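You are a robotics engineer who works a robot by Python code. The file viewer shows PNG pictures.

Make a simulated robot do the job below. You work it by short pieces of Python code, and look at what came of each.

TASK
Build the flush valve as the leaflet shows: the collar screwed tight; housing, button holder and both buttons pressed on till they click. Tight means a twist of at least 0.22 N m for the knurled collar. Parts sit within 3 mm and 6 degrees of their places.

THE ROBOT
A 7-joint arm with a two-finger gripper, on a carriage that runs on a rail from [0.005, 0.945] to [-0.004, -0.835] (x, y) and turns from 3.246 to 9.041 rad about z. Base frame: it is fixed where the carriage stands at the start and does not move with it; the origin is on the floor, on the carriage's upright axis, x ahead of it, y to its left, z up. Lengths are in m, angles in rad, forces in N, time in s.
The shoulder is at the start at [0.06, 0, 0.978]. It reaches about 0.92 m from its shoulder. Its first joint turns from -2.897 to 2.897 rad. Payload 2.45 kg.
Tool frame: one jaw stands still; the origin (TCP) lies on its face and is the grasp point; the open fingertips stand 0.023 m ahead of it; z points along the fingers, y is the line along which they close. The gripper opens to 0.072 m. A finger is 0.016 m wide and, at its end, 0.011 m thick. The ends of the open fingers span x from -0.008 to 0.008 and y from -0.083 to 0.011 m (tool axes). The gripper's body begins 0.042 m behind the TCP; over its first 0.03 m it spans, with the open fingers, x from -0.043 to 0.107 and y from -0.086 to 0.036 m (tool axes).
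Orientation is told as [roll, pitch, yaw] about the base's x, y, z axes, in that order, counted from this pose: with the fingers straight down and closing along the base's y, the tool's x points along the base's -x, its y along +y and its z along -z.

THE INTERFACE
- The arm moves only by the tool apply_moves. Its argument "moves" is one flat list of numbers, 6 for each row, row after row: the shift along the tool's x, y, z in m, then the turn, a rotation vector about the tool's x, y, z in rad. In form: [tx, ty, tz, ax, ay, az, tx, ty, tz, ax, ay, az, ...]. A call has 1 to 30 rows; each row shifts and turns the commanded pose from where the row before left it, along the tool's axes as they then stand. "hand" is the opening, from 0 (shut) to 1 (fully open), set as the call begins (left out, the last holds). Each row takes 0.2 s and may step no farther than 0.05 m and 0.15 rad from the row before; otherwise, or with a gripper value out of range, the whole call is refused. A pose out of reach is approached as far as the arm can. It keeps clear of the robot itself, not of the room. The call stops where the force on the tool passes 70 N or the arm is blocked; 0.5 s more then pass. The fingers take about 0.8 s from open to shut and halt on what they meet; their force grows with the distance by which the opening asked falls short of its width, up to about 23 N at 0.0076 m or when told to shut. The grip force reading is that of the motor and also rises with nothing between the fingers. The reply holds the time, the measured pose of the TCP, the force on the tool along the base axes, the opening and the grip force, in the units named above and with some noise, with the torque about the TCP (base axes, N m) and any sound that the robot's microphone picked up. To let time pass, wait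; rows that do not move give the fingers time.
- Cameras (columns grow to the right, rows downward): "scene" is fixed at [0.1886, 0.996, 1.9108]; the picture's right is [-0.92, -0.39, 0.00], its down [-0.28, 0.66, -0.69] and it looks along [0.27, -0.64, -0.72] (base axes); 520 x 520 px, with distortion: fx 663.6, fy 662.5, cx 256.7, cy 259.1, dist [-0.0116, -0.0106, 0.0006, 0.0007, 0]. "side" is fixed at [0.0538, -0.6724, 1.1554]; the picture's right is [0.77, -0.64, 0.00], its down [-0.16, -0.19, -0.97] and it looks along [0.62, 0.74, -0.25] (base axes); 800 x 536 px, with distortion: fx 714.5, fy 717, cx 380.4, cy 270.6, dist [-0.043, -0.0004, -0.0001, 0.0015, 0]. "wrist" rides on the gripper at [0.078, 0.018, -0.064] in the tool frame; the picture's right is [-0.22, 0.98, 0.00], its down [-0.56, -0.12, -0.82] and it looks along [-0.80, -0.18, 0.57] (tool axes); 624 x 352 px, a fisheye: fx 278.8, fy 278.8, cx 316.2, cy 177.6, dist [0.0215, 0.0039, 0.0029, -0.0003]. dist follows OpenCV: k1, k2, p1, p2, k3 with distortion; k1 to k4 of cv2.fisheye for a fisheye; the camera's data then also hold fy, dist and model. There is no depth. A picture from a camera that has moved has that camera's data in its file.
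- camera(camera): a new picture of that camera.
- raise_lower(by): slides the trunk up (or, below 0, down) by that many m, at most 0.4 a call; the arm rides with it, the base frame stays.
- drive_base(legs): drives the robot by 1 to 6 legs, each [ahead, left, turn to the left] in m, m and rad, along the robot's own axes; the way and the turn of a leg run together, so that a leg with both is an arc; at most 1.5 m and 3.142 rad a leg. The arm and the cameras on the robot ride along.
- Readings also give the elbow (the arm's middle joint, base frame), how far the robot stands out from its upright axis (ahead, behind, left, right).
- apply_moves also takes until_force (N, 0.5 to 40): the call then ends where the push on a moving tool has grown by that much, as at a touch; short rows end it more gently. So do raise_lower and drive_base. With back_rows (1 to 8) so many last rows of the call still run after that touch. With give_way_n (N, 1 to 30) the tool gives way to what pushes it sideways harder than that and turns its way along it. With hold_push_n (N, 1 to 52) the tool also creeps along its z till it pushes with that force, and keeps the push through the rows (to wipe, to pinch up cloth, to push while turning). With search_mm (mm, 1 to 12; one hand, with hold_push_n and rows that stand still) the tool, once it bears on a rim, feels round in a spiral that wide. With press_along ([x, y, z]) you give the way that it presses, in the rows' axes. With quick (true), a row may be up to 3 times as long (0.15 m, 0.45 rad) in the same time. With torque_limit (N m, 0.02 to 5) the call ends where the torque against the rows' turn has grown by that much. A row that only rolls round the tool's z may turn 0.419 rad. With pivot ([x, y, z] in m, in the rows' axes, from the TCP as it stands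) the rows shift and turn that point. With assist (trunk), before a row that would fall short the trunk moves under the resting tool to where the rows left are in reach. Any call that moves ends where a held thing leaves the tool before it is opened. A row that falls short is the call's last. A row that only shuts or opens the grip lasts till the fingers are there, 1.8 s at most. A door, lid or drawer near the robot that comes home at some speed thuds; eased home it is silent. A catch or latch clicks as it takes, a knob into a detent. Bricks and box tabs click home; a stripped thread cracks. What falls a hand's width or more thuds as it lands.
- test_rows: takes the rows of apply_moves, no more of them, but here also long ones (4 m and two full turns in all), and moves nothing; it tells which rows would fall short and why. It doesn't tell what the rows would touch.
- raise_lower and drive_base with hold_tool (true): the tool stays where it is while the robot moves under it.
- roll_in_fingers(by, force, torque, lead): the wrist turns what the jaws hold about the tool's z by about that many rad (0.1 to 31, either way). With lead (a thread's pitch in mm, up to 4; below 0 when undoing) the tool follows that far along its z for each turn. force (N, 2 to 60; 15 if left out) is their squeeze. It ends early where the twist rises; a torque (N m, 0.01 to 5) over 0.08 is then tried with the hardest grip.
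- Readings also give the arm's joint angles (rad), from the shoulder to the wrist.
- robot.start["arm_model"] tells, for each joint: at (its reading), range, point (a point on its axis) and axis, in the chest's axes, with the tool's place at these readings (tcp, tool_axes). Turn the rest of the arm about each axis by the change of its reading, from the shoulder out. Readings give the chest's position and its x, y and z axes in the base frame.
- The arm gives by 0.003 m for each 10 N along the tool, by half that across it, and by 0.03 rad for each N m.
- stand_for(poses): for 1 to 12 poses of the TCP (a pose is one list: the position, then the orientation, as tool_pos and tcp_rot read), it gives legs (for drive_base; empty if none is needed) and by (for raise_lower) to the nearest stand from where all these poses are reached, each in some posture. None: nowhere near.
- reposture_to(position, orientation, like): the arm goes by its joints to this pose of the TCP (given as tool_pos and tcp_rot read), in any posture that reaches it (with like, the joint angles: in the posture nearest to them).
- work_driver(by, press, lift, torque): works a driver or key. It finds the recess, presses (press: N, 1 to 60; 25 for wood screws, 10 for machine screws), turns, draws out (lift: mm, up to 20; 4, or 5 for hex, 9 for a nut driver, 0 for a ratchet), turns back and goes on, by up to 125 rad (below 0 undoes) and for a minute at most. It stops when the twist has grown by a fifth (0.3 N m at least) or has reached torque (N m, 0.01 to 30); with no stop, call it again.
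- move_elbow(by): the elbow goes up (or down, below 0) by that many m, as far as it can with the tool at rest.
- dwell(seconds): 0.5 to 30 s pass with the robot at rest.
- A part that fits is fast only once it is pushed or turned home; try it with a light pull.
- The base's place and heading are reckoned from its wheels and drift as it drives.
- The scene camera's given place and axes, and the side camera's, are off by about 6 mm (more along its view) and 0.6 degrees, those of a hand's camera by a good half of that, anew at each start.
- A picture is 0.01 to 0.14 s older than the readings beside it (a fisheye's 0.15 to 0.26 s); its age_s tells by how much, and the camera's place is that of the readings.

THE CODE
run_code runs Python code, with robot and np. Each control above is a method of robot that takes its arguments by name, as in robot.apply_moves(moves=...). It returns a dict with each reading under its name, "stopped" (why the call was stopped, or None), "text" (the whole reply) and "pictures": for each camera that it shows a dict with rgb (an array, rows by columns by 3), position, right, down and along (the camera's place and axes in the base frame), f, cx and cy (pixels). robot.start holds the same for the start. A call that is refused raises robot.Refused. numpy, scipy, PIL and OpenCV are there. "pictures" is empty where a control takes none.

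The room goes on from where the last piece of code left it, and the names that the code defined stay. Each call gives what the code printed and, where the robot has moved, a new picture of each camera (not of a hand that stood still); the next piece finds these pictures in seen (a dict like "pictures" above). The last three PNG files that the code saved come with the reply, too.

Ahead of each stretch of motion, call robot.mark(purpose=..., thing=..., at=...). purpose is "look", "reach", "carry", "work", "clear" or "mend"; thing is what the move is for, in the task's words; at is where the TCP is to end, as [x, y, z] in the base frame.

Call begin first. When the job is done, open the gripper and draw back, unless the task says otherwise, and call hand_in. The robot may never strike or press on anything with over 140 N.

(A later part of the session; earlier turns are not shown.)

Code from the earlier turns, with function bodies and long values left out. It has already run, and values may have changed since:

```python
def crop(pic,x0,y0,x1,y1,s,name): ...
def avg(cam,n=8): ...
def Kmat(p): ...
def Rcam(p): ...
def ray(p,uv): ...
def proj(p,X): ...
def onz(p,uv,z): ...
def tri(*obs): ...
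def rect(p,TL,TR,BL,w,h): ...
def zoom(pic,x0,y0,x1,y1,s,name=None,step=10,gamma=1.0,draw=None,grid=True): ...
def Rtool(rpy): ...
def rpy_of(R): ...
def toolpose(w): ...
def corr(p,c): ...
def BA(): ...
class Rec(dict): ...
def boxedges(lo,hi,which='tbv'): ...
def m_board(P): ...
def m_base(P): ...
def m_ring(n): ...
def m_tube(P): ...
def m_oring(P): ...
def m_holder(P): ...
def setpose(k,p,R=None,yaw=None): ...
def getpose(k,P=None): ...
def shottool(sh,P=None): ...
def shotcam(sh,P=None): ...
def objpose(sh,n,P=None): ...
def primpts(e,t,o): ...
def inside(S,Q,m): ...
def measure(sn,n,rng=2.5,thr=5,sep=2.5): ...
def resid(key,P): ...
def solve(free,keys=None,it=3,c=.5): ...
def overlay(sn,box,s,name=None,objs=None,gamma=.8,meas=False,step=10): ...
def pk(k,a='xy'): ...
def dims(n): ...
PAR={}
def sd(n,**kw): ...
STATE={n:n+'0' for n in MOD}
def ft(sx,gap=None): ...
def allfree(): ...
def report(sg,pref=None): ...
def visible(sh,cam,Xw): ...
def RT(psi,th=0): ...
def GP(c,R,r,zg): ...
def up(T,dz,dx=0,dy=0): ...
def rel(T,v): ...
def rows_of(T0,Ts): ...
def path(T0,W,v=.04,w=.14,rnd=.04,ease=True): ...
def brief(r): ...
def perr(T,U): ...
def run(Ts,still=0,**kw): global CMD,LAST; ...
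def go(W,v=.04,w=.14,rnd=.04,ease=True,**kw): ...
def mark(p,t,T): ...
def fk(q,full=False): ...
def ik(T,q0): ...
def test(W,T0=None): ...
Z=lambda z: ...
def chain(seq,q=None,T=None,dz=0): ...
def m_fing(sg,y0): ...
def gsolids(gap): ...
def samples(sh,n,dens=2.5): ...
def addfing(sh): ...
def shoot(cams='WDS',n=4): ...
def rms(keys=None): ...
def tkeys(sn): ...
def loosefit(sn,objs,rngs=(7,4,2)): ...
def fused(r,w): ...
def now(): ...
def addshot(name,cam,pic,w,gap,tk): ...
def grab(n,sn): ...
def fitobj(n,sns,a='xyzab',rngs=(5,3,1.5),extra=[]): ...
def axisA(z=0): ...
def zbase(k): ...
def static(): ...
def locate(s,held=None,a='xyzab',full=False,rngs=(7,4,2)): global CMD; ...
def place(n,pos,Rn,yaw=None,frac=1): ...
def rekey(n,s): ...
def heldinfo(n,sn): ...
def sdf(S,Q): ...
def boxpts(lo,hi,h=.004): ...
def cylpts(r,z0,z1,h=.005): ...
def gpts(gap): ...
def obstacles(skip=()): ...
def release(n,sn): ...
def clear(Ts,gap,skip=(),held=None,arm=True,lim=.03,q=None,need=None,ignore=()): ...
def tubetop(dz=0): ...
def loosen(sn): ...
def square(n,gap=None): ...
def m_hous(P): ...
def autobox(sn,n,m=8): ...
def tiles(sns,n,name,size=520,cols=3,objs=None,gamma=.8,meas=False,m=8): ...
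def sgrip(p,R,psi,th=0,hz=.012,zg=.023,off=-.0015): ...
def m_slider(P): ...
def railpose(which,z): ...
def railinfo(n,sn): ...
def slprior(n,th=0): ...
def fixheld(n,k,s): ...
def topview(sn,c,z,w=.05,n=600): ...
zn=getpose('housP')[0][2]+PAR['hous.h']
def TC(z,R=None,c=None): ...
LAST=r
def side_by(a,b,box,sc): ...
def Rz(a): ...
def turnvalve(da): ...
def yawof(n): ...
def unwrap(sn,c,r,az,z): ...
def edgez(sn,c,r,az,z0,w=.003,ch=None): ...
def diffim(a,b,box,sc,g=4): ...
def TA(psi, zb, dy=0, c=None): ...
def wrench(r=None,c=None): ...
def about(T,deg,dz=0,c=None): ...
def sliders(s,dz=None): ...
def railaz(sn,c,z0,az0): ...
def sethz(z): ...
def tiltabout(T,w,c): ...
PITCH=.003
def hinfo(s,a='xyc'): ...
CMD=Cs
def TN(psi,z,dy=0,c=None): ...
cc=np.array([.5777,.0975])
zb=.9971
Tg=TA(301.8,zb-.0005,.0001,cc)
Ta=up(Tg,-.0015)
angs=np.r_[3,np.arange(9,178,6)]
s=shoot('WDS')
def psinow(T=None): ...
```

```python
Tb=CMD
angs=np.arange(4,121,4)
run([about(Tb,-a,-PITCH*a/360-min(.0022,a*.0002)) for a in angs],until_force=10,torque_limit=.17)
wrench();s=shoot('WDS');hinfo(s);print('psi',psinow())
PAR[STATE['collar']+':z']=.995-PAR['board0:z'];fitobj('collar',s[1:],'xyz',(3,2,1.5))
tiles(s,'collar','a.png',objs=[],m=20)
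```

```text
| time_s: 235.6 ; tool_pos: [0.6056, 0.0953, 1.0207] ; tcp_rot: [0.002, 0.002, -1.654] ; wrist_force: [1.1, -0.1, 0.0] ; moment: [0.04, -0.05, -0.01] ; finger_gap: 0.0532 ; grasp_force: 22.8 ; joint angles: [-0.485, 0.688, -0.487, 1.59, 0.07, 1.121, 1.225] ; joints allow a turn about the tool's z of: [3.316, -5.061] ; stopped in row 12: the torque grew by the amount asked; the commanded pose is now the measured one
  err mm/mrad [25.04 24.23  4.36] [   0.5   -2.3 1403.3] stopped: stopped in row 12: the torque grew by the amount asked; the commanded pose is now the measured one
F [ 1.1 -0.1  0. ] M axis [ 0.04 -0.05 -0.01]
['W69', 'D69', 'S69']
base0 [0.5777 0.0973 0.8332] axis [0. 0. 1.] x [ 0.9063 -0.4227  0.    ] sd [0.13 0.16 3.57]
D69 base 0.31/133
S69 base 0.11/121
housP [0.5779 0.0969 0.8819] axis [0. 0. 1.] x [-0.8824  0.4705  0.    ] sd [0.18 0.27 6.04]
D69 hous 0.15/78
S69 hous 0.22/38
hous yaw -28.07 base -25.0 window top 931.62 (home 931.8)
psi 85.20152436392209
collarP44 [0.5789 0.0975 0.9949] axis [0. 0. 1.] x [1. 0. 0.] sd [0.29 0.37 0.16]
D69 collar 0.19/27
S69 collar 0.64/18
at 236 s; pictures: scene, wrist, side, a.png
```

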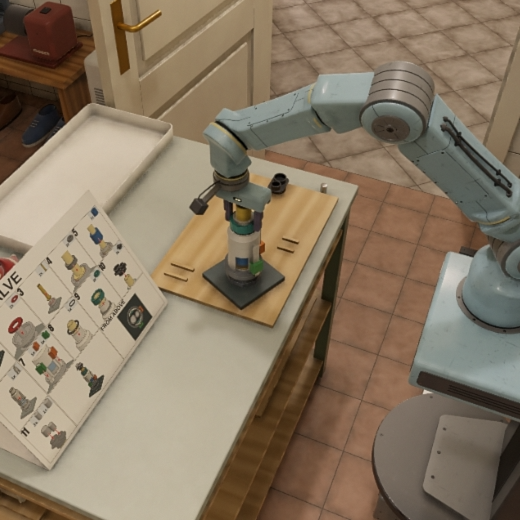

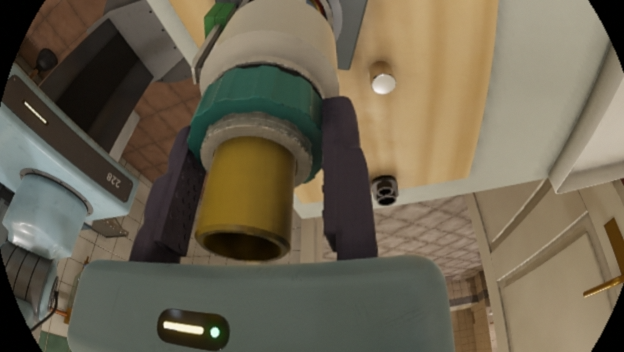

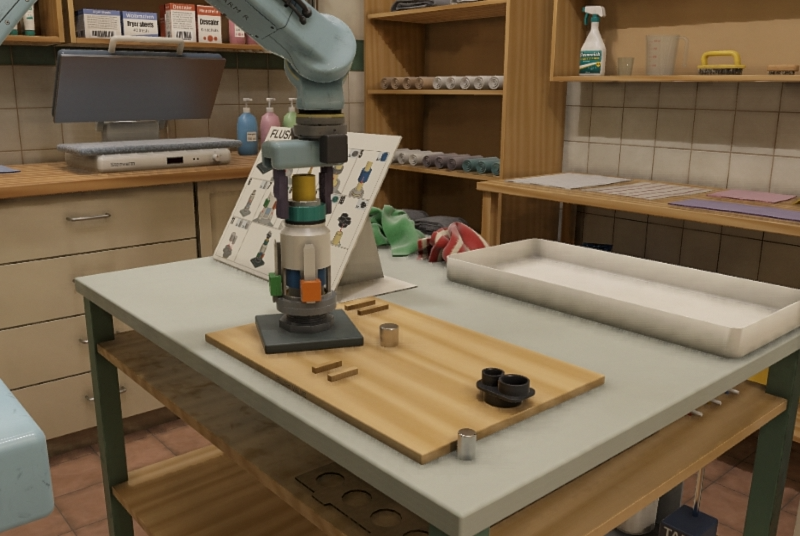

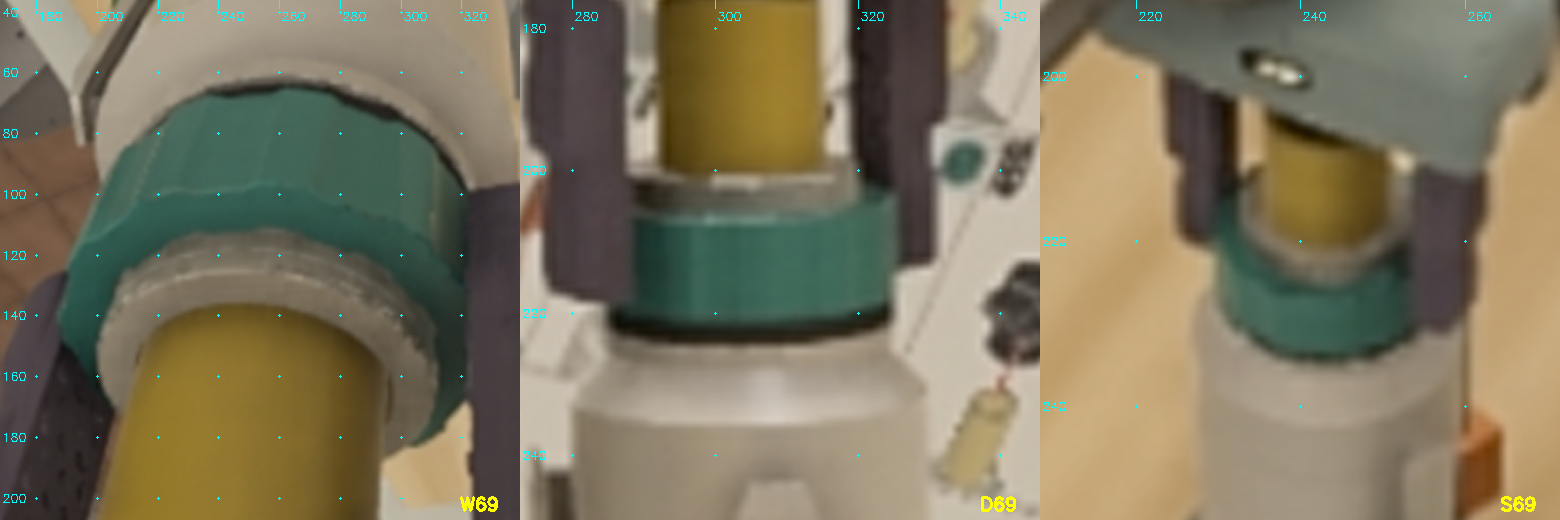

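```python
Tc=CMD;print(psinow(Tc))
a=0
for step in range(6):
    a+=2.0 if step==0 else 1.5
    run([about(Tc,-a,-.002)],still=2)
    F,M=wrench();print('a',a,'psi',round(psinow(),2))
    if M[2]>.30 or LAST['stopped'] or 'heard' in LAST['text']: break
s=shoot('WDS');hinfo(s)
```

```text
85.20152436392209
| time_s: 236.2 ; tool_pos: [0.6055, 0.095, 1.0207] ; tcp_rot: [-0.001, 0.003, -1.675] ; wrist_force: [-1.4, 0.9, 4.6] ; mean force: [-1.43, 1.24, 4.53] ; moment: [-0.03, 0.06, 0.23] ; finger_gap: 0.0532 ; grasp_force: 22.3 ; joint angles: [-0.487, 0.689, -0.492, 1.588, 0.075, 1.124, 1.239] ; joints allow a turn about the tool's z of: [3.316, -5.061] ; heard: snap
  err mm/mrad [0.34 0.76 2.12] [ 1.4  1.3 14.7] stopped: None
F [-1.43  1.24  4.53] M axis [-0.041 -0.066  0.261]
a 2.0 psi 84.04
['W70', 'D70', 'S70']
base0 [0.5777 0.0974 0.8332] axis [0. 0. 1.] x [ 0.9061 -0.4231  0.    ] sd [0.13 0.16 3.47]
D70 base 0.30/136
S70 base 0.11/119
housP [0.5778 0.0975 0.8819] axis [0. 0. 1.] x [-0.8741  0.4858  0.    ] sd [0.16 0.26 6.1 ]
D70 hous 0.21/80
S70 hous 0.13/38
hous yaw -29.06 base -25.03 window top 931.61 (home 931.8)
at 236 s; pictures: scene, wrist, side
```

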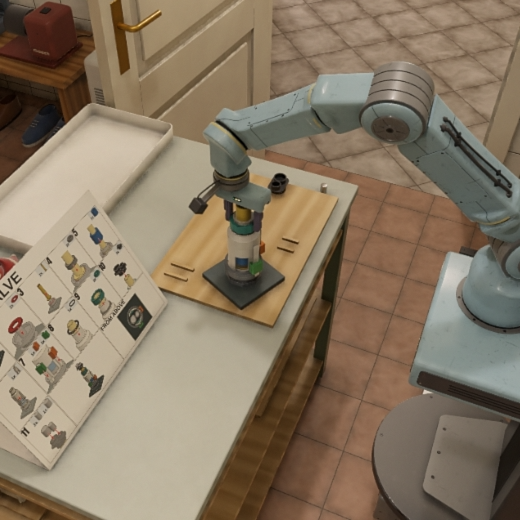

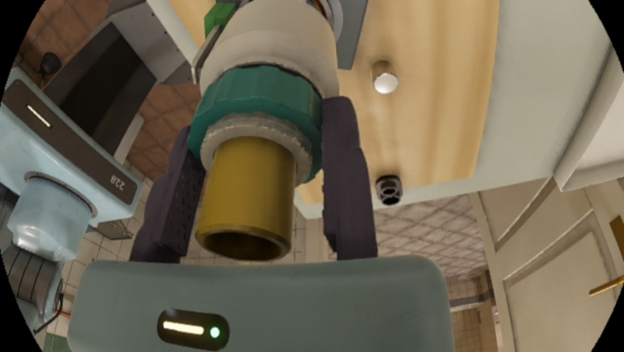

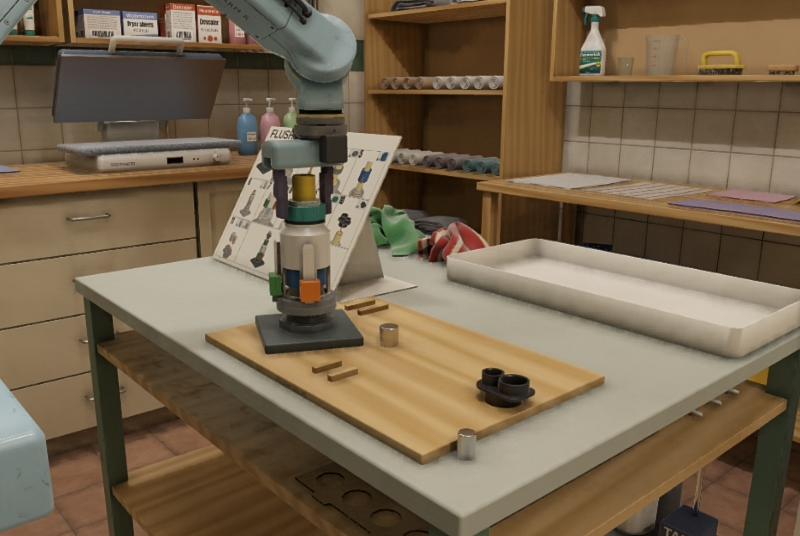

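```python
a+=1.1
run([about(Tc,-a,-.002)],still=3)
F,M=wrench();print('a',a,'psi',round(psinow(),2))
s=shoot('WDS');hinfo(s);sliders(s[1:])
```

```text
| time_s: 237.1 ; tool_pos: [0.6052, 0.0937, 1.021] ; tcp_rot: [-0.001, 0.004, -1.692] ; wrist_force: [-1.5, 1.8, 6.3] ; mean force: [-1.65, 1.16, 6.73] ; moment: [-0.02, 0.08, 0.37] ; finger_gap: 0.0532 ; grasp_force: 22.8 ; joint angles: [-0.489, 0.691, -0.496, 1.588, 0.079, 1.126, 1.25] ; joints allow a turn about the tool's z of: [3.316, -5.061]
  err mm/mrad [-0.04  0.53  1.96] [ 2.5  2.2 17.6] stopped: None
F [-1.65  1.16  6.73] M axis [-0.046 -0.105  0.396]
a 3.1 psi 83.11
['W71', 'D71', 'S71']
base0 [0.5777 0.0973 0.8332] axis [0. 0. 1.] x [ 0.906  -0.4234  0.    ] sd [0.13 0.16 3.46]
D71 base 0.30/136
S71 base 0.11/119
housP [0.5778 0.0975 0.8819] axis [0. 0. 1.] x [-0.8743  0.4854  0.    ] sd [0.17 0.27 6.13]
D71 hous 0.21/80
S71 hous 0.12/34
hous yaw -29.04 base -25.05 window top 931.66 (home 931.8)
greenP [0.5419 0.1173 0.8939] axis [0. 0. 1.] x [ 0.8743 -0.4854  0.    ] sd [0.32 0.5  0.26]
D71 green 0.23/13
S71 green 0.23/17
orangeP [0.559  0.0601 0.8939] axis [0. 0. 1.] x [0.4854 0.8743 0.    ] sd [0.28 0.42 0.31]
D71 orange 0.29/13
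S71 orange 0.21/11
slider yaws [-28.86 -26.71]
at 237 s; pictures: scene, wrist, side
```

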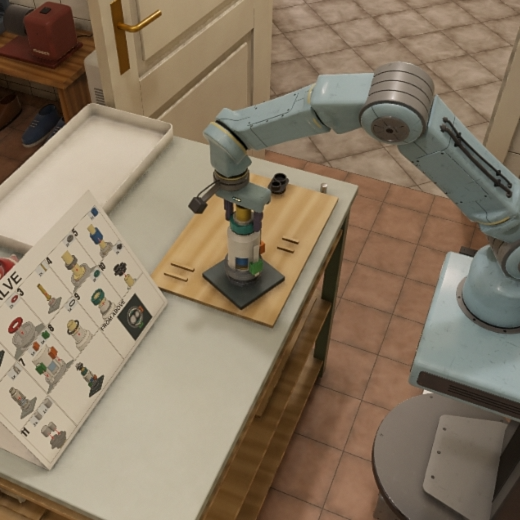

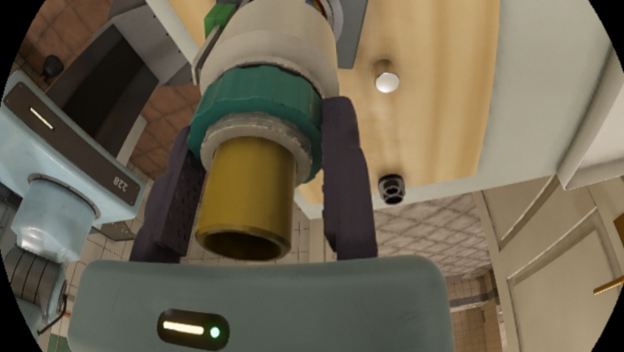

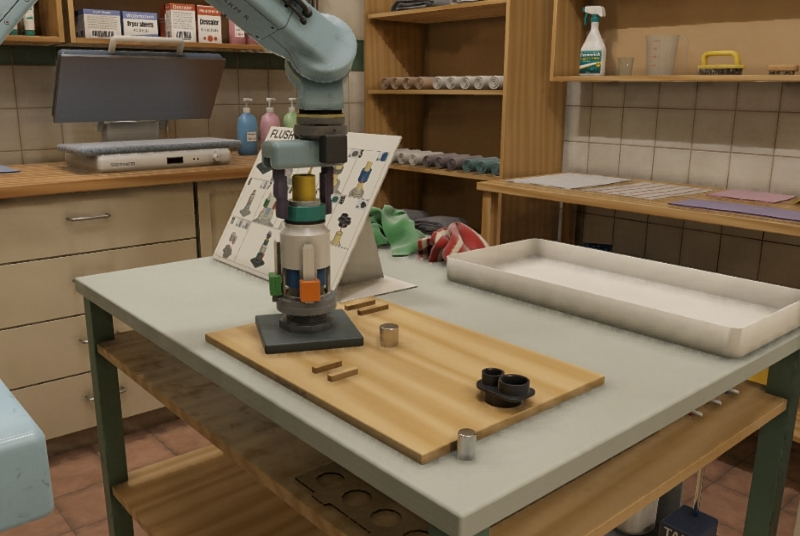

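```python
a=1.3
mark('work','housing',about(Tc,-a,.0028))
run([about(Tc,-2.0,-.001),about(Tc,-a,0),about(Tc,-a,.0015),about(Tc,-a,.0028)],still=2)
F,M=wrench();print('a',a,'psi',round(psinow(),2))
s=shoot('WDS');hinfo(s);sliders(s[1:])
```

```text
| time_s: 238.4 ; tool_pos: [0.606, 0.096, 1.0221] ; tcp_rot: [0.0, 0.003, -1.673] ; wrist_force: [0.1, 0.2, -1.5] ; mean force: [-0.24, 0.45, -1.03] ; moment: [-0.02, -0.03, 0.03] ; finger_gap: 0.0532 ; grasp_force: 21.9 ; joint angles: [-0.487, 0.688, -0.492, 1.587, 0.072, 1.129, 1.237] ; joints allow a turn about the tool's z of: [3.316, -5.061] ; heard: pop
  err mm/mrad [ 0.27  0.79 -1.5 ] [1.5 1.8 3.9] stopped: None
F [-0.24  0.45 -1.03] M axis [-0.018 -0.001  0.042]
a 1.3 psi 84.12
['W72', 'D72', 'S72']
base0 [0.5777 0.0974 0.8332] axis [0. 0. 1.] x [ 0.9058 -0.4237  0.    ] sd [0.13 0.16 3.47]
D72 base 0.31/138
S72 base 0.12/120
housP [0.5783 0.0974 0.8819] axis [0. 0. 1.] x [-0.8808  0.4735  0.    ] sd [0.18 0.29 6.06]
D72 hous 0.19/72
S72 hous 0.37/35
hous yaw -28.26 base -25.07 window top 933.52 (home 931.8)
greenP [0.542  0.1167 0.8957] axis [0. 0. 1.] x [ 0.8808 -0.4735  0.    ] sd [0.33 0.51 0.3 ]
D72 green 0.21/13
S72 green 0.36/19
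orangeP [0.56   0.06   0.8953] axis [0. 0. 1.] x [0.4735 0.8808 0.    ] sd [0.27 0.4  0.31]
D72 orange 0.13/12
S72 orange 0.22/11
slider yaws [-27.9  -26.08]
at 238 s; pictures: scene, wrist, side
```

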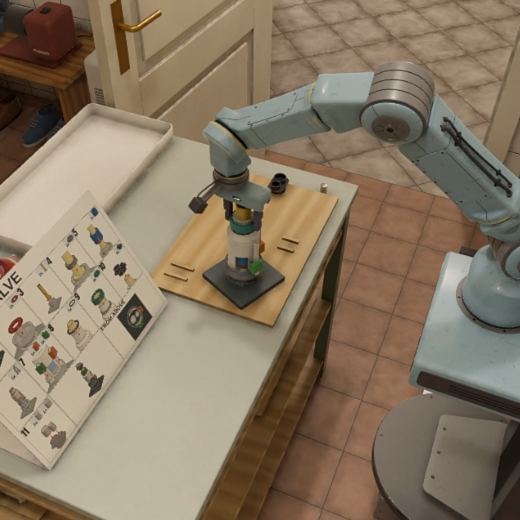

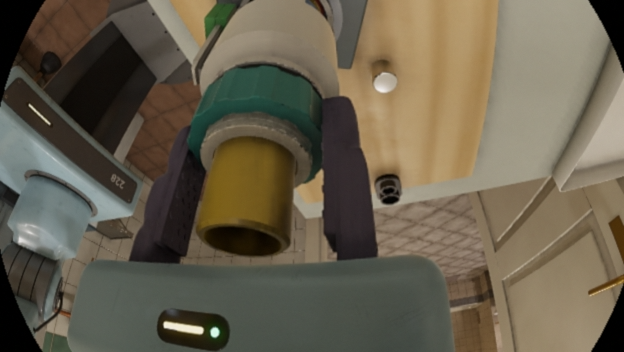

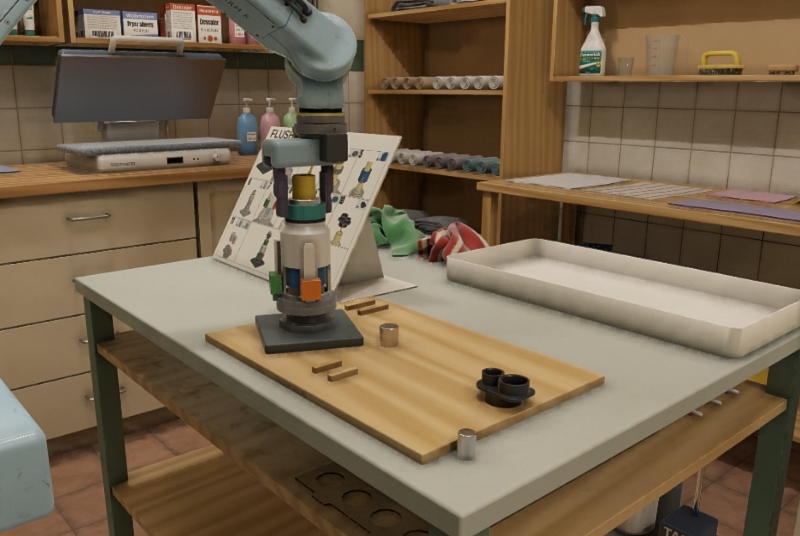

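```python
a=1.3-3.0
Td=up(about(Tc,-a,0),0,-.0004,-.0002)
mark('mend','housing',Td)
run([about(Tc,0,.0045),up(Td,.0055),up(Td,.003),up(Td,.001),up(Td,-.001),up(Td,-.003),up(Td,-.005),up(Td,-.0065)],still=2)
F,M=wrench();print('psi',round(psinow(),2))
setpose('housP',(0,0,.8819-PAR['board0:z']),yaw=np.radians(155))
s=shoot('WDS');hinfo(s);sliders(s[1:])
```

```text
| time_s: 240.5 ; tool_pos: [0.6063, 0.0968, 1.0204] ; tcp_rot: [-0.002, 0.004, -1.628] ; wrist_force: [2.0, 2.8, 13.6] ; mean force: [2.01, 2.72, 13.35] ; moment: [-0.01, 0.2, -0.05] ; finger_gap: 0.0532 ; grasp_force: 22.4 ; joint angles: [-0.478, 0.688, -0.476, 1.587, 0.066, 1.122, 1.201] ; joints allow a turn about the tool's z of: [3.316, -5.061] ; heard: snap
  err mm/mrad [0.48 0.53 6.02] [ 3.2  2.8 -2.2] stopped: None
F [ 2.01  2.72 13.35] M axis [-0.019 -0.182  0.029]
psi 86.78
['W73', 'D73', 'S73']
base0 [0.5777 0.0972 0.8332] axis [0. 0. 1.] x [ 0.906  -0.4232  0.    ] sd [0.13 0.16 3.56]
D73 base 0.31/134
S73 base 0.11/119
housP [0.5777 0.0969 0.8819] axis [0. 0. 1.] x [-0.9009  0.434   0.    ] sd [0.17 0.27 6.28]
D73 hous 0.21/76
S73 hous 0.23/42
hous yaw -25.72 base -25.04 window top 931.71 (home 931.8)
greenP [0.5421 0.1128 0.8942] axis [0. 0. 1.] x [ 0.9009 -0.434   0.    ] sd [0.32 0.5  0.3 ]
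D73 green 0.10/11
S73 green 0.53/15
orangeP [0.5614 0.0588 0.8939] axis [0. 0. 1.] x [0.434  0.9009 0.    ] sd [0.33 0.47 0.28]
D73 orange 0.20/11
S73 orange 0.16/11
slider yaws [-24.09 -23.15]
at 241 s; pictures: scene, wrist, side
```

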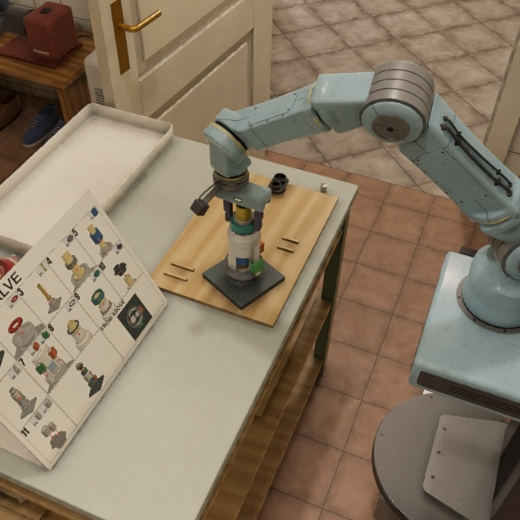

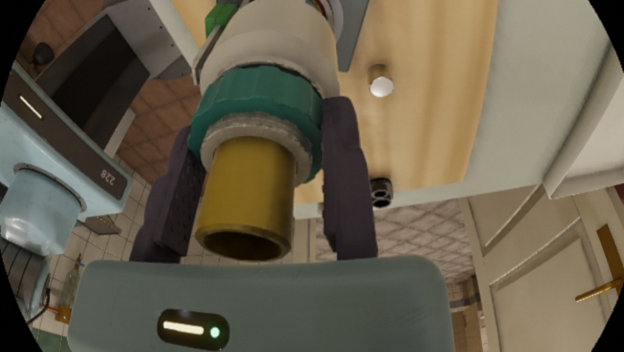

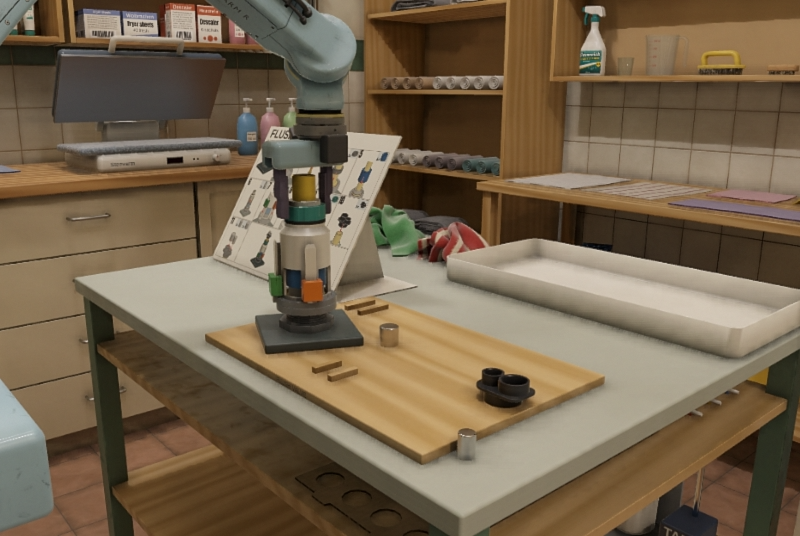

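```python
Te=up(Td,0,.0002,.0002)
mark('work','housing',Te)
run([up(Te,d) for d in (-.005,-.0035,-.002,-.0008)],still=2)
F,M=wrench()
s=shoot('WDS');hinfo(s)
```

```text
| time_s: 241.8 ; tool_pos: [0.6041, 0.0961, 1.0201] ; tcp_rot: [-0.001, 0.004, -1.628] ; wrist_force: [1.4, 0.7, 2.6] ; mean force: [0.92, 0.28, 1.96] ; moment: [0.07, 0.04, -0.02] ; finger_gap: 0.0532 ; grasp_force: 22.1 ; joint angles: [-0.48, 0.684, -0.476, 1.592, 0.066, 1.119, 1.203] ; joints allow a turn about the tool's z of: [3.316, -5.061] ; heard: pop
  err mm/mrad [-0.92  0.05  0.29] [ 2.9  1.9 -2.8] stopped: None
F [0.92 0.28 1.96] M axis [ 0.067 -0.012 -0.011]
['W74', 'D74', 'S74']
base0 [0.5777 0.0972 0.8332] axis [0. 0. 1.] x [ 0.9062 -0.4228  0.    ] sd [0.13 0.16 3.55]
D74 base 0.33/136
S74 base 0.11/120
housP [0.5773 0.0973 0.8819] axis [0. 0. 1.] x [-0.9055  0.4244  0.    ] sd [0.16 0.28 6.48]
D74 hous 0.17/75
S74 hous 0.17/43
hous yaw -25.11 base -25.01 window top 931.55 (home 931.8)
at 242 s; pictures: scene, wrist, side
```

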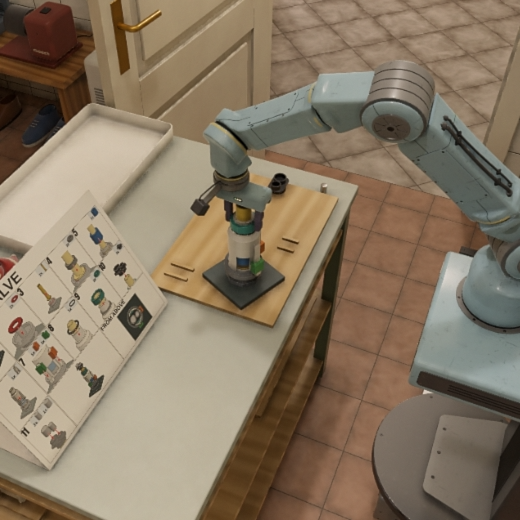

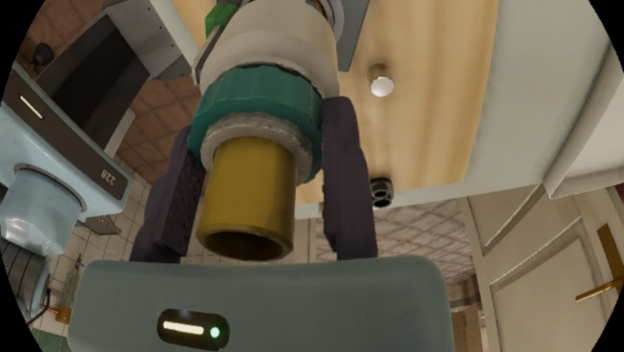

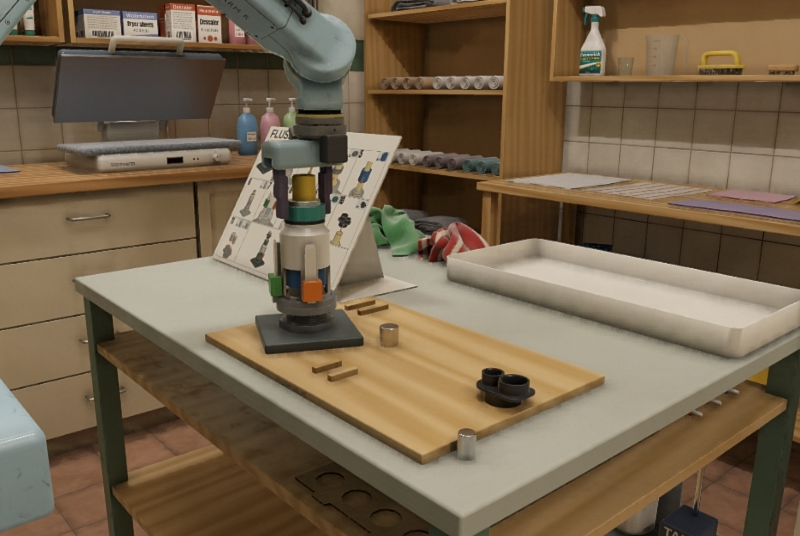

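```python
mark('mend','housing',Te)
for d in (-.0018,-.0028,-.0038):
    run([up(Te,d)],still=2);F,M=wrench()
    if 'heard' in LAST['text']: break
s=shoot('WDS');hinfo(s)
```

```text
| time_s: 242.5 ; tool_pos: [0.6035, 0.0952, 1.0207] ; tcp_rot: [-0.001, 0.004, -1.628] ; wrist_force: [2.1, 0.3, 4.7] ; mean force: [1.26, 0.71, 5.12] ; moment: [0.06, 0.08, -0.01] ; finger_gap: 0.0532 ; grasp_force: 22.3 ; joint angles: [-0.48, 0.688, -0.476, 1.588, 0.066, 1.122, 1.203] ; joints allow a turn about the tool's z of: [3.316, -5.061] ; heard: snap
  err mm/mrad [-1.02  0.    1.67] [ 2.3  2.3 -2.7] stopped: None
F [1.26 0.71 5.12] M axis [ 0.048 -0.052  0.011]
['W75', 'D75', 'S75']
base0 [0.5776 0.0973 0.8332] axis [0. 0. 1.] x [ 0.9063 -0.4226  0.    ] sd [0.13 0.16 3.49]
D75 base 0.31/136
S75 base 0.15/120
housP [0.5777 0.0971 0.8819] axis [0. 0. 1.] x [-0.9011  0.4337  0.    ] sd [0.18 0.28 6.61]
D75 hous 0.21/79
S75 hous 0.19/38
hous yaw -25.7 base -25.0 window top 931.71 (home 931.8)
at 243 s; pictures: scene, wrist, side
```

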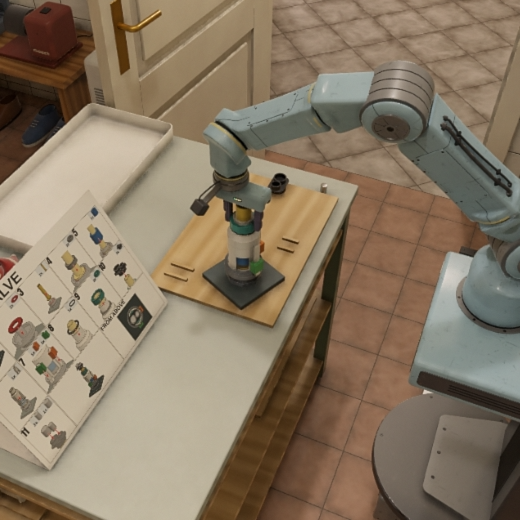

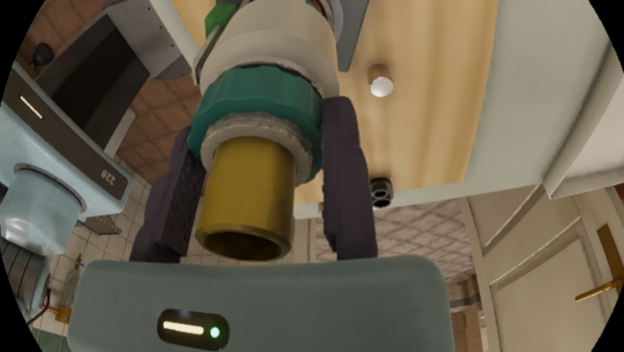

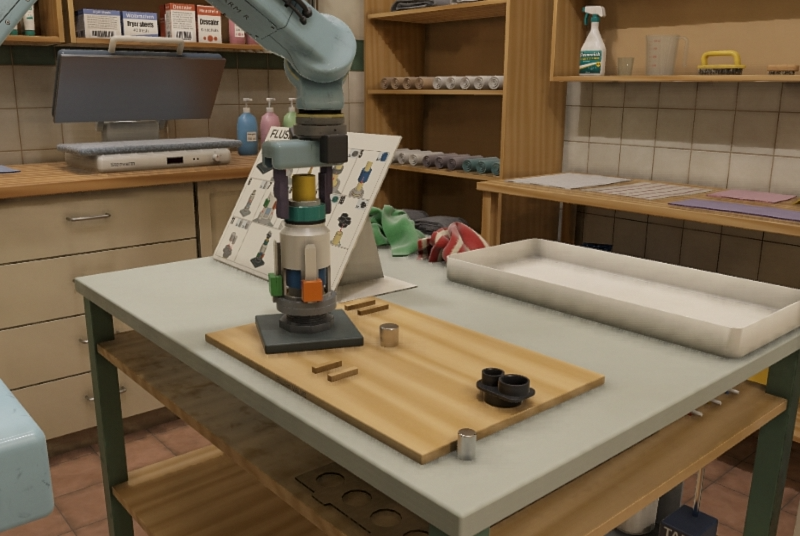

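```python
mark('work','housing',up(Te,.0015))
run([up(Te,d) for d in (-.001,-.0002,.0006,.0013)],still=2)
F,M=wrench()
s=shoot('WDS');hinfo(s)
```

```text
| time_s: 243.8 ; tool_pos: [0.6036, 0.095, 1.0229] ; tcp_rot: [0.002, 0.005, -1.627] ; wrist_force: [1.2, 0.4, -0.5] ; mean force: [0.47, 0.41, 0.25] ; moment: [0.01, -0.02, 0.02] ; finger_gap: 0.0532 ; grasp_force: 22.9 ; joint angles: [-0.482, 0.682, -0.478, 1.593, 0.066, 1.119, 1.203] ; joints allow a turn about the tool's z of: [3.316, -5.061] ; heard: pop
  err mm/mrad [-1.66 -0.4   0.35] [ 3.3 -0.3 -2.2] stopped: None
F [0.47 0.41 0.25] M axis [ 0.009 -0.026  0.032]
['W76', 'D76', 'S76']
base0 [0.5776 0.0973 0.8332] axis [0. 0. 1.] x [ 0.9061 -0.4231  0.    ] sd [0.13 0.16 3.46]
D76 base 0.31/134
S76 base 0.13/122
housP [0.5773 0.0971 0.8819] axis [0. 0. 1.] x [-0.9039  0.4277  0.    ] sd [0.16 0.28 6.35]
D76 hous 0.32/72
S76 hous 0.19/45
hous yaw -25.32 base -25.03 window top 932.81 (home 931.8)
at 244 s; pictures: scene, wrist, side
```

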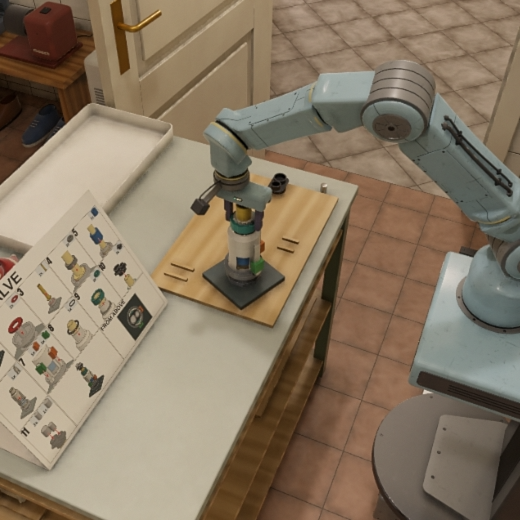

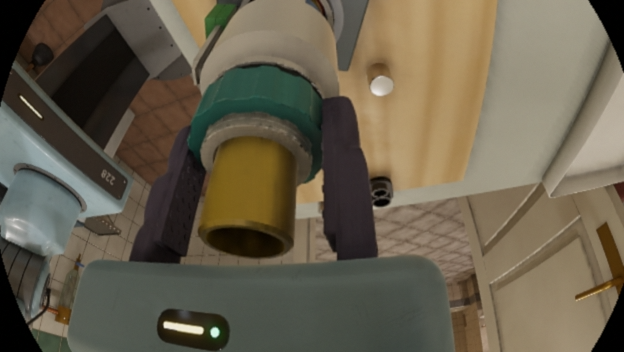

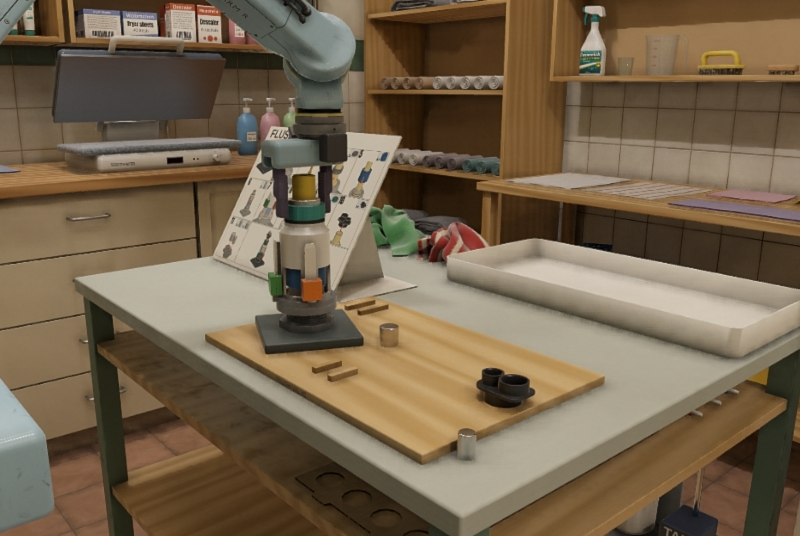

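```python
mark('mend','housing',Te)
run([up(Te,d) for d in (0,-.001,-.0019)],still=2);wrench()
s=shoot('WDS');hinfo(s);Cs=CMD;locate(s);Tv=CMD
CMD=up(Tv,-.0017)   # commanded pose in the vision frame (arm is sprung by the press)
pn=psinow(Tv);print(pn,(np.r_[cc,.995]-Tv[0])@Tv[1])
```

```text
| time_s: 244.9 ; tool_pos: [0.6053, 0.097, 1.021] ; tcp_rot: [-0.002, 0.004, -1.626] ; wrist_force: [-0.9, 0.4, 4.6] ; mean force: [0.15, 0.02, 5.27] ; moment: [0.02, 0.14, 0.02] ; finger_gap: 0.0532 ; grasp_force: 22.4 ; joint angles: [-0.48, 0.688, -0.476, 1.587, 0.063, 1.126, 1.201] ; joints allow a turn about the tool's z of: [3.316, -5.061] ; heard: snap
  err mm/mrad [-0.22  0.83  1.5 ] [ 1.9  4.5 -0.6] stopped: None
F [0.15 0.02 5.27] M axis [ 0.017 -0.005  0.021]
['W77', 'D77', 'S77']
base0 [0.5775 0.0972 0.8332] axis [0. 0. 1.] x [ 0.9063 -0.4227  0.    ] sd [0.13 0.16 3.48]
D77 base 0.33/136
S77 base 0.12/123
housP [0.5776 0.0971 0.8819] axis [0. 0. 1.] x [-0.9019  0.4319  0.    ] sd [0.18 0.27 6.35]
D77 hous 0.17/79
S77 hous 0.21/40
hous yaw -25.59 base -25.0 window top 931.71 (home 931.8)
loose [-0.31 -0.28  0.42  2.81 -2.25 -0.53]

t77: 0=-0.0002(0.1) 1=-0.0002(0.1) 2=0.0005(0.1) 3=0.0023(0.6) 4=-0.0013(0.6) 5=-0.0005(0.9) 
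D77 base 0.33/136, hous 0.17/79, ffix 0.29/19
S77 base 0.12/123, hous 0.21/40
W77 board 0.29/108, base 0.17/42, tube 0.79/58, hous 0.39/160, oring 0.48/30, green 0.47/7, holder 0.15/8, collar 0.89/57, bigb 0.88/39
vision-cmd [-0.44  0.61  1.97] [ 4.2  3.2 -1.1]
86.83934746604412 [-0.0006 -0.0267  0.0261]
at 245 s; pictures: scene, wrist, side
```

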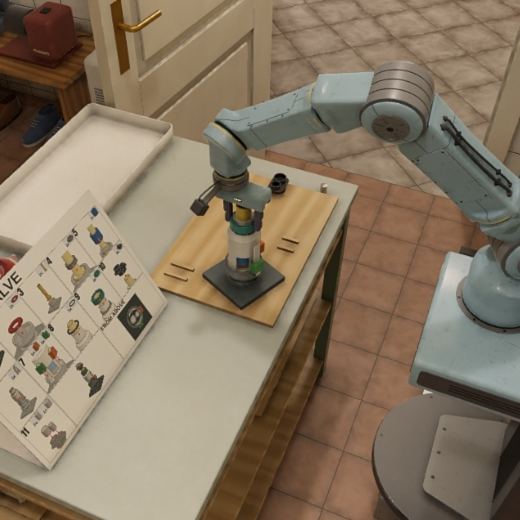

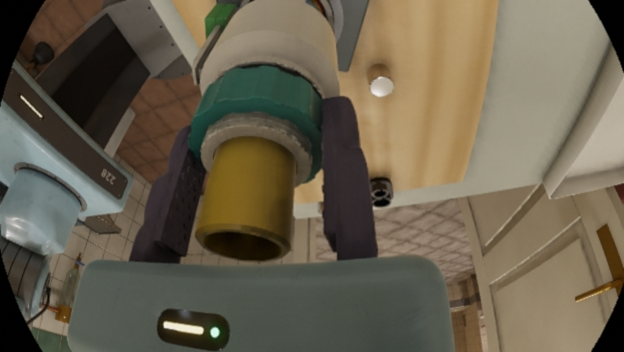

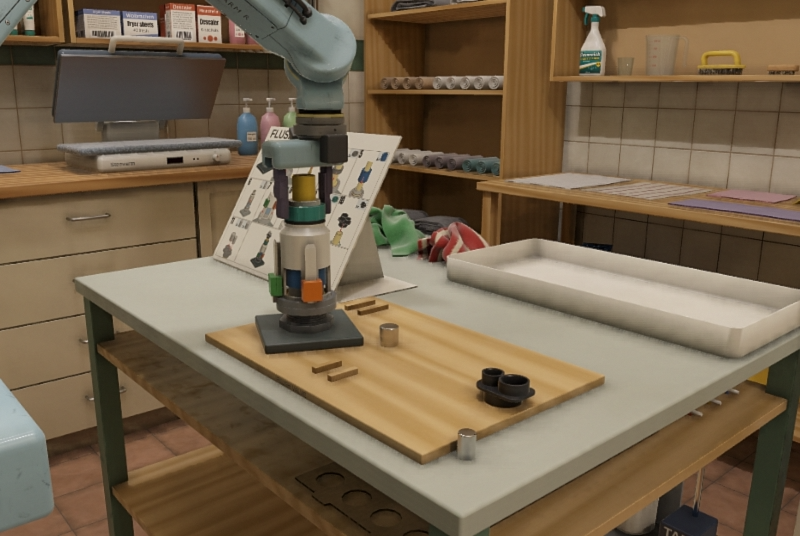

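```python
mark('mend','housing',TN(pn,1.0372))
C0=CMD
run([rel(C0,(0,.0005,0))],still=1,hand=.051/.072);wrench()
Ts=[rel(C0,(0,.0015,-.0005)),TA(pn,.995,.004,cc),TA(pn,1.003,.005,cc),TA(pn,1.011,.004,cc),TN(pn,1.039,.007),TN(pn,1.039,.004)]
run(Ts,still=2,hand=.064/.072);wrench()
s=shoot('WDS');hinfo(s);locate(s);fitobj('collar',s,'xyz',(3,2,1.5))
print('axis in tool',(np.r_[cc,zn]-CMD[0])@CMD[1])
```

```text
| time_s: 245.9 ; tool_pos: [0.6055, 0.097, 1.021] ; tcp_rot: [-0.002, 0.004, -1.626] ; wrist_force: [0.6, -0.1, 5.1] ; moment: [-0.02, 0.08, -0.01] ; finger_gap: 0.0534 ; grasp_force: 8.0 ; joint angles: [-0.48, 0.689, -0.476, 1.585, 0.063, 1.126, 1.201] ; joints allow a turn about the tool's z of: [3.316, -5.061]
  err mm/mrad [0.03 0.31 1.26] [-2.3  1.   0.6] stopped: None
F [ 0.6 -0.1  5.1] M axis [-0.023 -0.062 -0.012]
| time_s: 247.6 ; tool_pos: [0.6024, 0.0961, 1.0386] ; tcp_rot: [0.001, -0.005, -1.618] ; wrist_force: [0.0, 1.0, -0.3] ; mean force: [-0.13, 0.21, 0.06] ; moment: [-0.01, 0.02, 0.0] ; finger_gap: 0.0633 ; grasp_force: 0.0 ; joint angles: [-0.49, 0.66, -0.489, 1.58, 0.03, 1.159, 1.197] ; joints allow a turn about the tool's z of: [3.316, -4.887]
  err mm/mrad [ 0.41 -0.79 -0.46] [-5.1 -0.6  8.1] stopped: None
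F [-0.13  0.21  0.06] M axis [-0.01   0.019  0.005]
['W78', 'D78', 'S78']
base0 [0.5775 0.0972 0.8332] axis [0. 0. 1.] x [ 0.9064 -0.4224  0.    ] sd [0.13 0.16 3.5 ]
D78 base 0.32/133
S78 base 0.11/123
housP [0.5775 0.0974 0.8819] axis [0. 0. 1.] x [-0.9053  0.4247  0.    ] sd [0.16 0.25 6.32]
D78 hous 0.17/79
S78 hous 0.15/43
hous yaw -25.13 base -24.98 window top 931.65 (home 931.8)
loose [ 0.22 -0.26  0.12  2.82 -2.36  0.66]

t78: 0=0.0002(0.1) 1=-0.0002(0.1) 2=0.0001(0.1) 3=0.0021(0.6) 4=-0.0020(0.6) 5=0.0010(0.9) 
D78 base 0.32/133, hous 0.17/79, ffix 0.19/32
S78 base 0.11/123, hous 0.15/43
W78 board 0.22/102, base 0.17/31, tube 0.45/87, hous 0.40/137, oring 0.75/25, green 0.62/5, holder 0.14/7, collar 0.81/62, bigb 0.53/38, smallb 0.43/2
vision-cmd [ 0.56 -1.02 -0.4 ] [-3.  -2.6  9.2]
collarP44 [0.5775 0.0974 0.9949] axis [0. 0. 1.] x [1. 0. 0.] sd [0.09 0.1  0.13]
W78 collar 0.65/86
D78 collar 0.20/42
S78 collar 0.55/27
axis in tool [ 0.0013 -0.0247  0.0191]
at 248 s; pictures: scene, wrist, side
```

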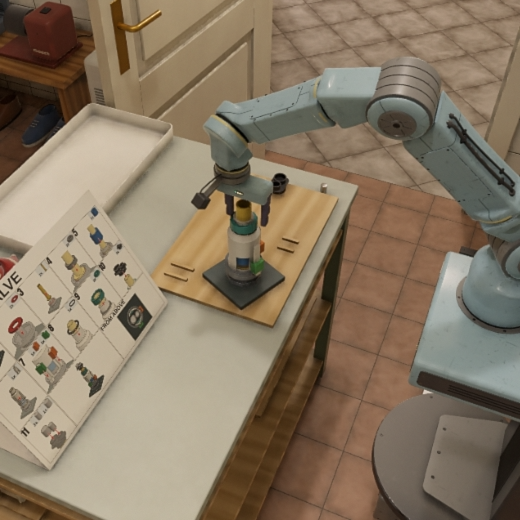

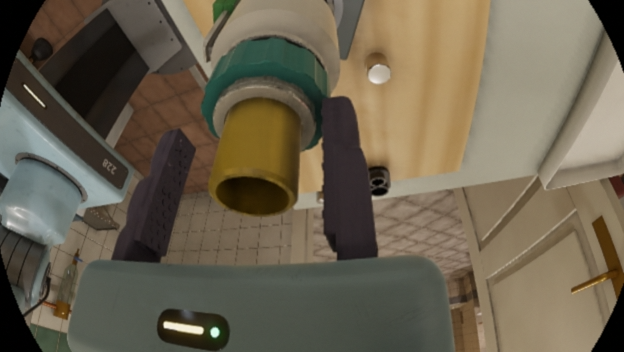

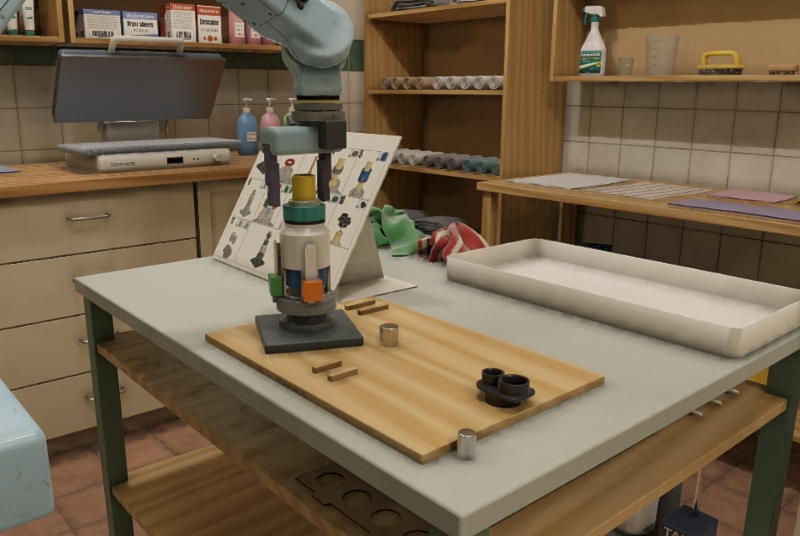

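```python
cc=np.array([.5775,.0973])
Tg=TN(pn,1.0368,.0006)
mark('work','housing',Tg)
run([TN(pn,1.0372,.002),Tg],still=1,hand=.046/.072);wrench()
run([Tg],still=2,hand=.038/.072);wrench()
s=shoot('WDS');hinfo(s);Cs=CMD;locate(s);print('axis in tool',(np.r_[cc,zn]-CMD[0])@CMD[1]);Tv=CMD
```

```text
| time_s: 248.3 ; tool_pos: [0.599, 0.0965, 1.0363] ; tcp_rot: [0.001, -0.002, -1.631] ; wrist_force: [2.5, 0.6, 0.7] ; moment: [0.01, -0.03, -0.01] ; finger_gap: 0.0452 ; grasp_force: 0.0 ; joint angles: [-0.499, 0.654, -0.494, 1.597, 0.038, 1.147, 1.215] ; joints allow a turn about the tool's z of: [3.316, -4.887]
  err mm/mrad [ 0.53 -0.24 -0.16] [-2.8 -1.1 -5.7] stopped: None
F [2.5 0.6 0.7] M axis [ 0.009 -0.045  0.005]
| time_s: 249.3 ; tool_pos: [0.5987, 0.0965, 1.0363] ; tcp_rot: [0.001, -0.002, -1.633] ; wrist_force: [3.7, 0.4, 2.0] ; mean force: [3.35, 0.02, 0.83] ; moment: [-0.01, 0.0, -0.01] ; finger_gap: 0.0407 ; grasp_force: 8.7 ; joint angles: [-0.499, 0.654, -0.494, 1.599, 0.04, 1.145, 1.215] ; joints allow a turn about the tool's z of: [3.316, -4.887]
  err mm/mrad [ 0.22 -0.27 -0.28] [-2.5 -1.3 -6.9] stopped: None
F [3.35 0.02 0.83] M axis [-0.011 -0.018 -0.007]
['W79', 'D79', 'S79']
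base0 [0.5774 0.0972 0.8332] axis [0. 0. 1.] x [ 0.9061 -0.4231  0.    ] sd [0.13 0.16 3.45]
D79 base 0.31/134
S79 base 0.11/122
housP [0.5775 0.0974 0.8819] axis [0. 0. 1.] x [-0.9049  0.4257  0.    ] sd [0.17 0.26 6.54]
D79 hous 0.15/73
S79 hous 0.16/41
hous yaw -25.2 base -25.03 window top 931.6 (home 931.8)
loose [-0.43  0.98  0.66  1.68 -2.37 -0.35]

t79: 0=-0.0004(0.1) 1=0.0010(0.1) 2=0.0006(0.1) 3=0.0015(0.6) 4=-0.0017(0.6) 5=-0.0002(0.9) 
D79 base 0.31/134, hous 0.15/73, ffix 0.34/22
S79 base 0.11/122, hous 0.16/41
W79 board 0.23/101, base 0.16/31, tube 0.41/88, hous 0.30/141, oring 0.33/31, green 0.35/11, holder 0.12/8, collar 0.86/81, bigb 0.60/38
vision-cmd [-0.18  0.7   0.34] [-1.  -3.  -7.1]
axis in tool [-0.0008 -0.0204  0.0176]
at 249 s; pictures: scene, wrist, side
```

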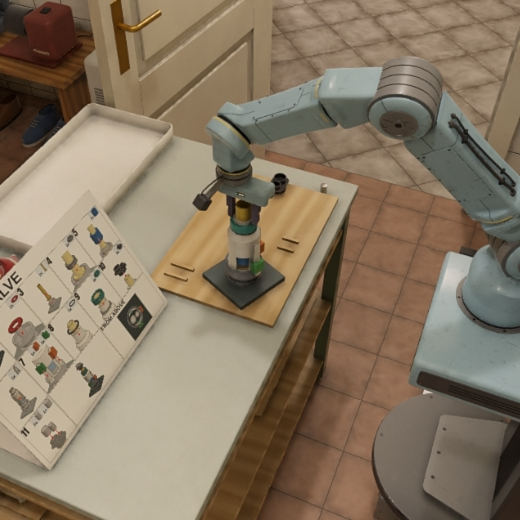

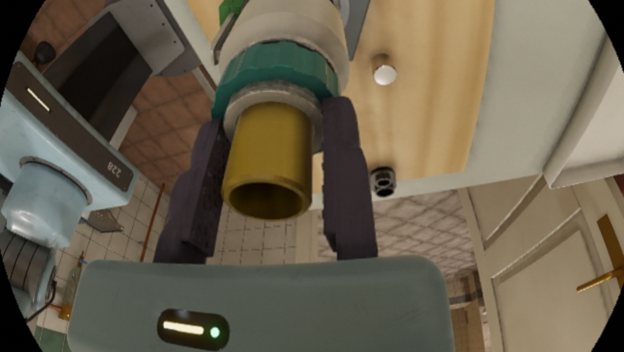

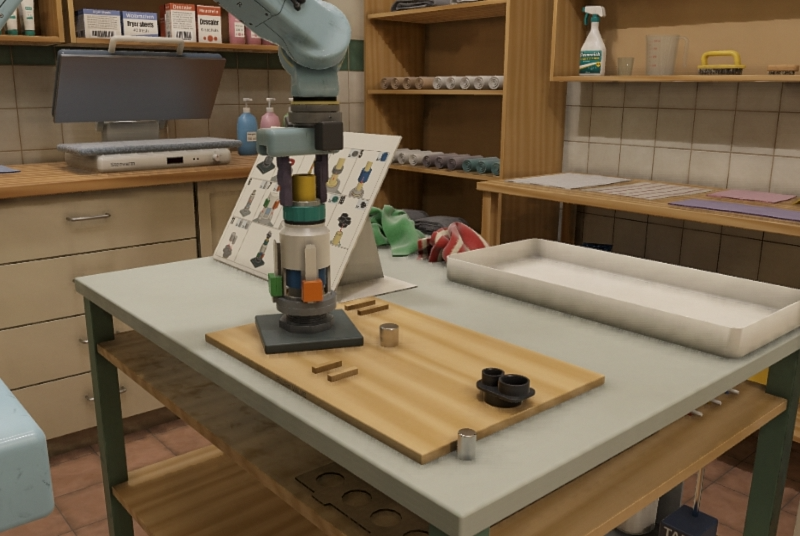

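```python
Tn=up(Tv,0,.0005,0)
run([up(Tn,.0006),up(Tn,.0012),up(Tn,.0019)],still=2);wrench()
s=shoot('WDS');hinfo(s)
```

```text
| time_s: 250.4 ; tool_pos: [0.6001, 0.0969, 1.0385] ; tcp_rot: [0.001, -0.004, -1.631] ; wrist_force: [-0.2, -0.9, -0.1] ; mean force: [-0.27, -0.67, 0.01] ; moment: [-0.05, 0.01, 0.04] ; finger_gap: 0.0412 ; grasp_force: 9.0 ; joint angles: [-0.499, 0.654, -0.494, 1.592, 0.033, 1.154, 1.215] ; joints allow a turn about the tool's z of: [3.316, -4.887] ; heard: pop
  err mm/mrad [ 0.98 -0.39 -0.58] [-3.4  2.2  1.3] stopped: None
F [-0.27 -0.67  0.01] M axis [-0.05   0.01   0.025]
['W80', 'D80', 'S80']
base0 [0.5774 0.0973 0.8332] axis [0. 0. 1.] x [ 0.9065 -0.4222  0.    ] sd [0.13 0.15 3.46]
D80 base 0.29/131
S80 base 0.13/123
housP [0.578  0.0974 0.8819] axis [0. 0. 1.] x [-0.9092  0.4163  0.    ] sd [0.17 0.29 6.54]
D80 hous 0.30/71
S80 hous 0.31/45
hous yaw -24.6 base -24.98 window top 933.46 (home 931.8)
at 250 s; pictures: scene, wrist, side
```

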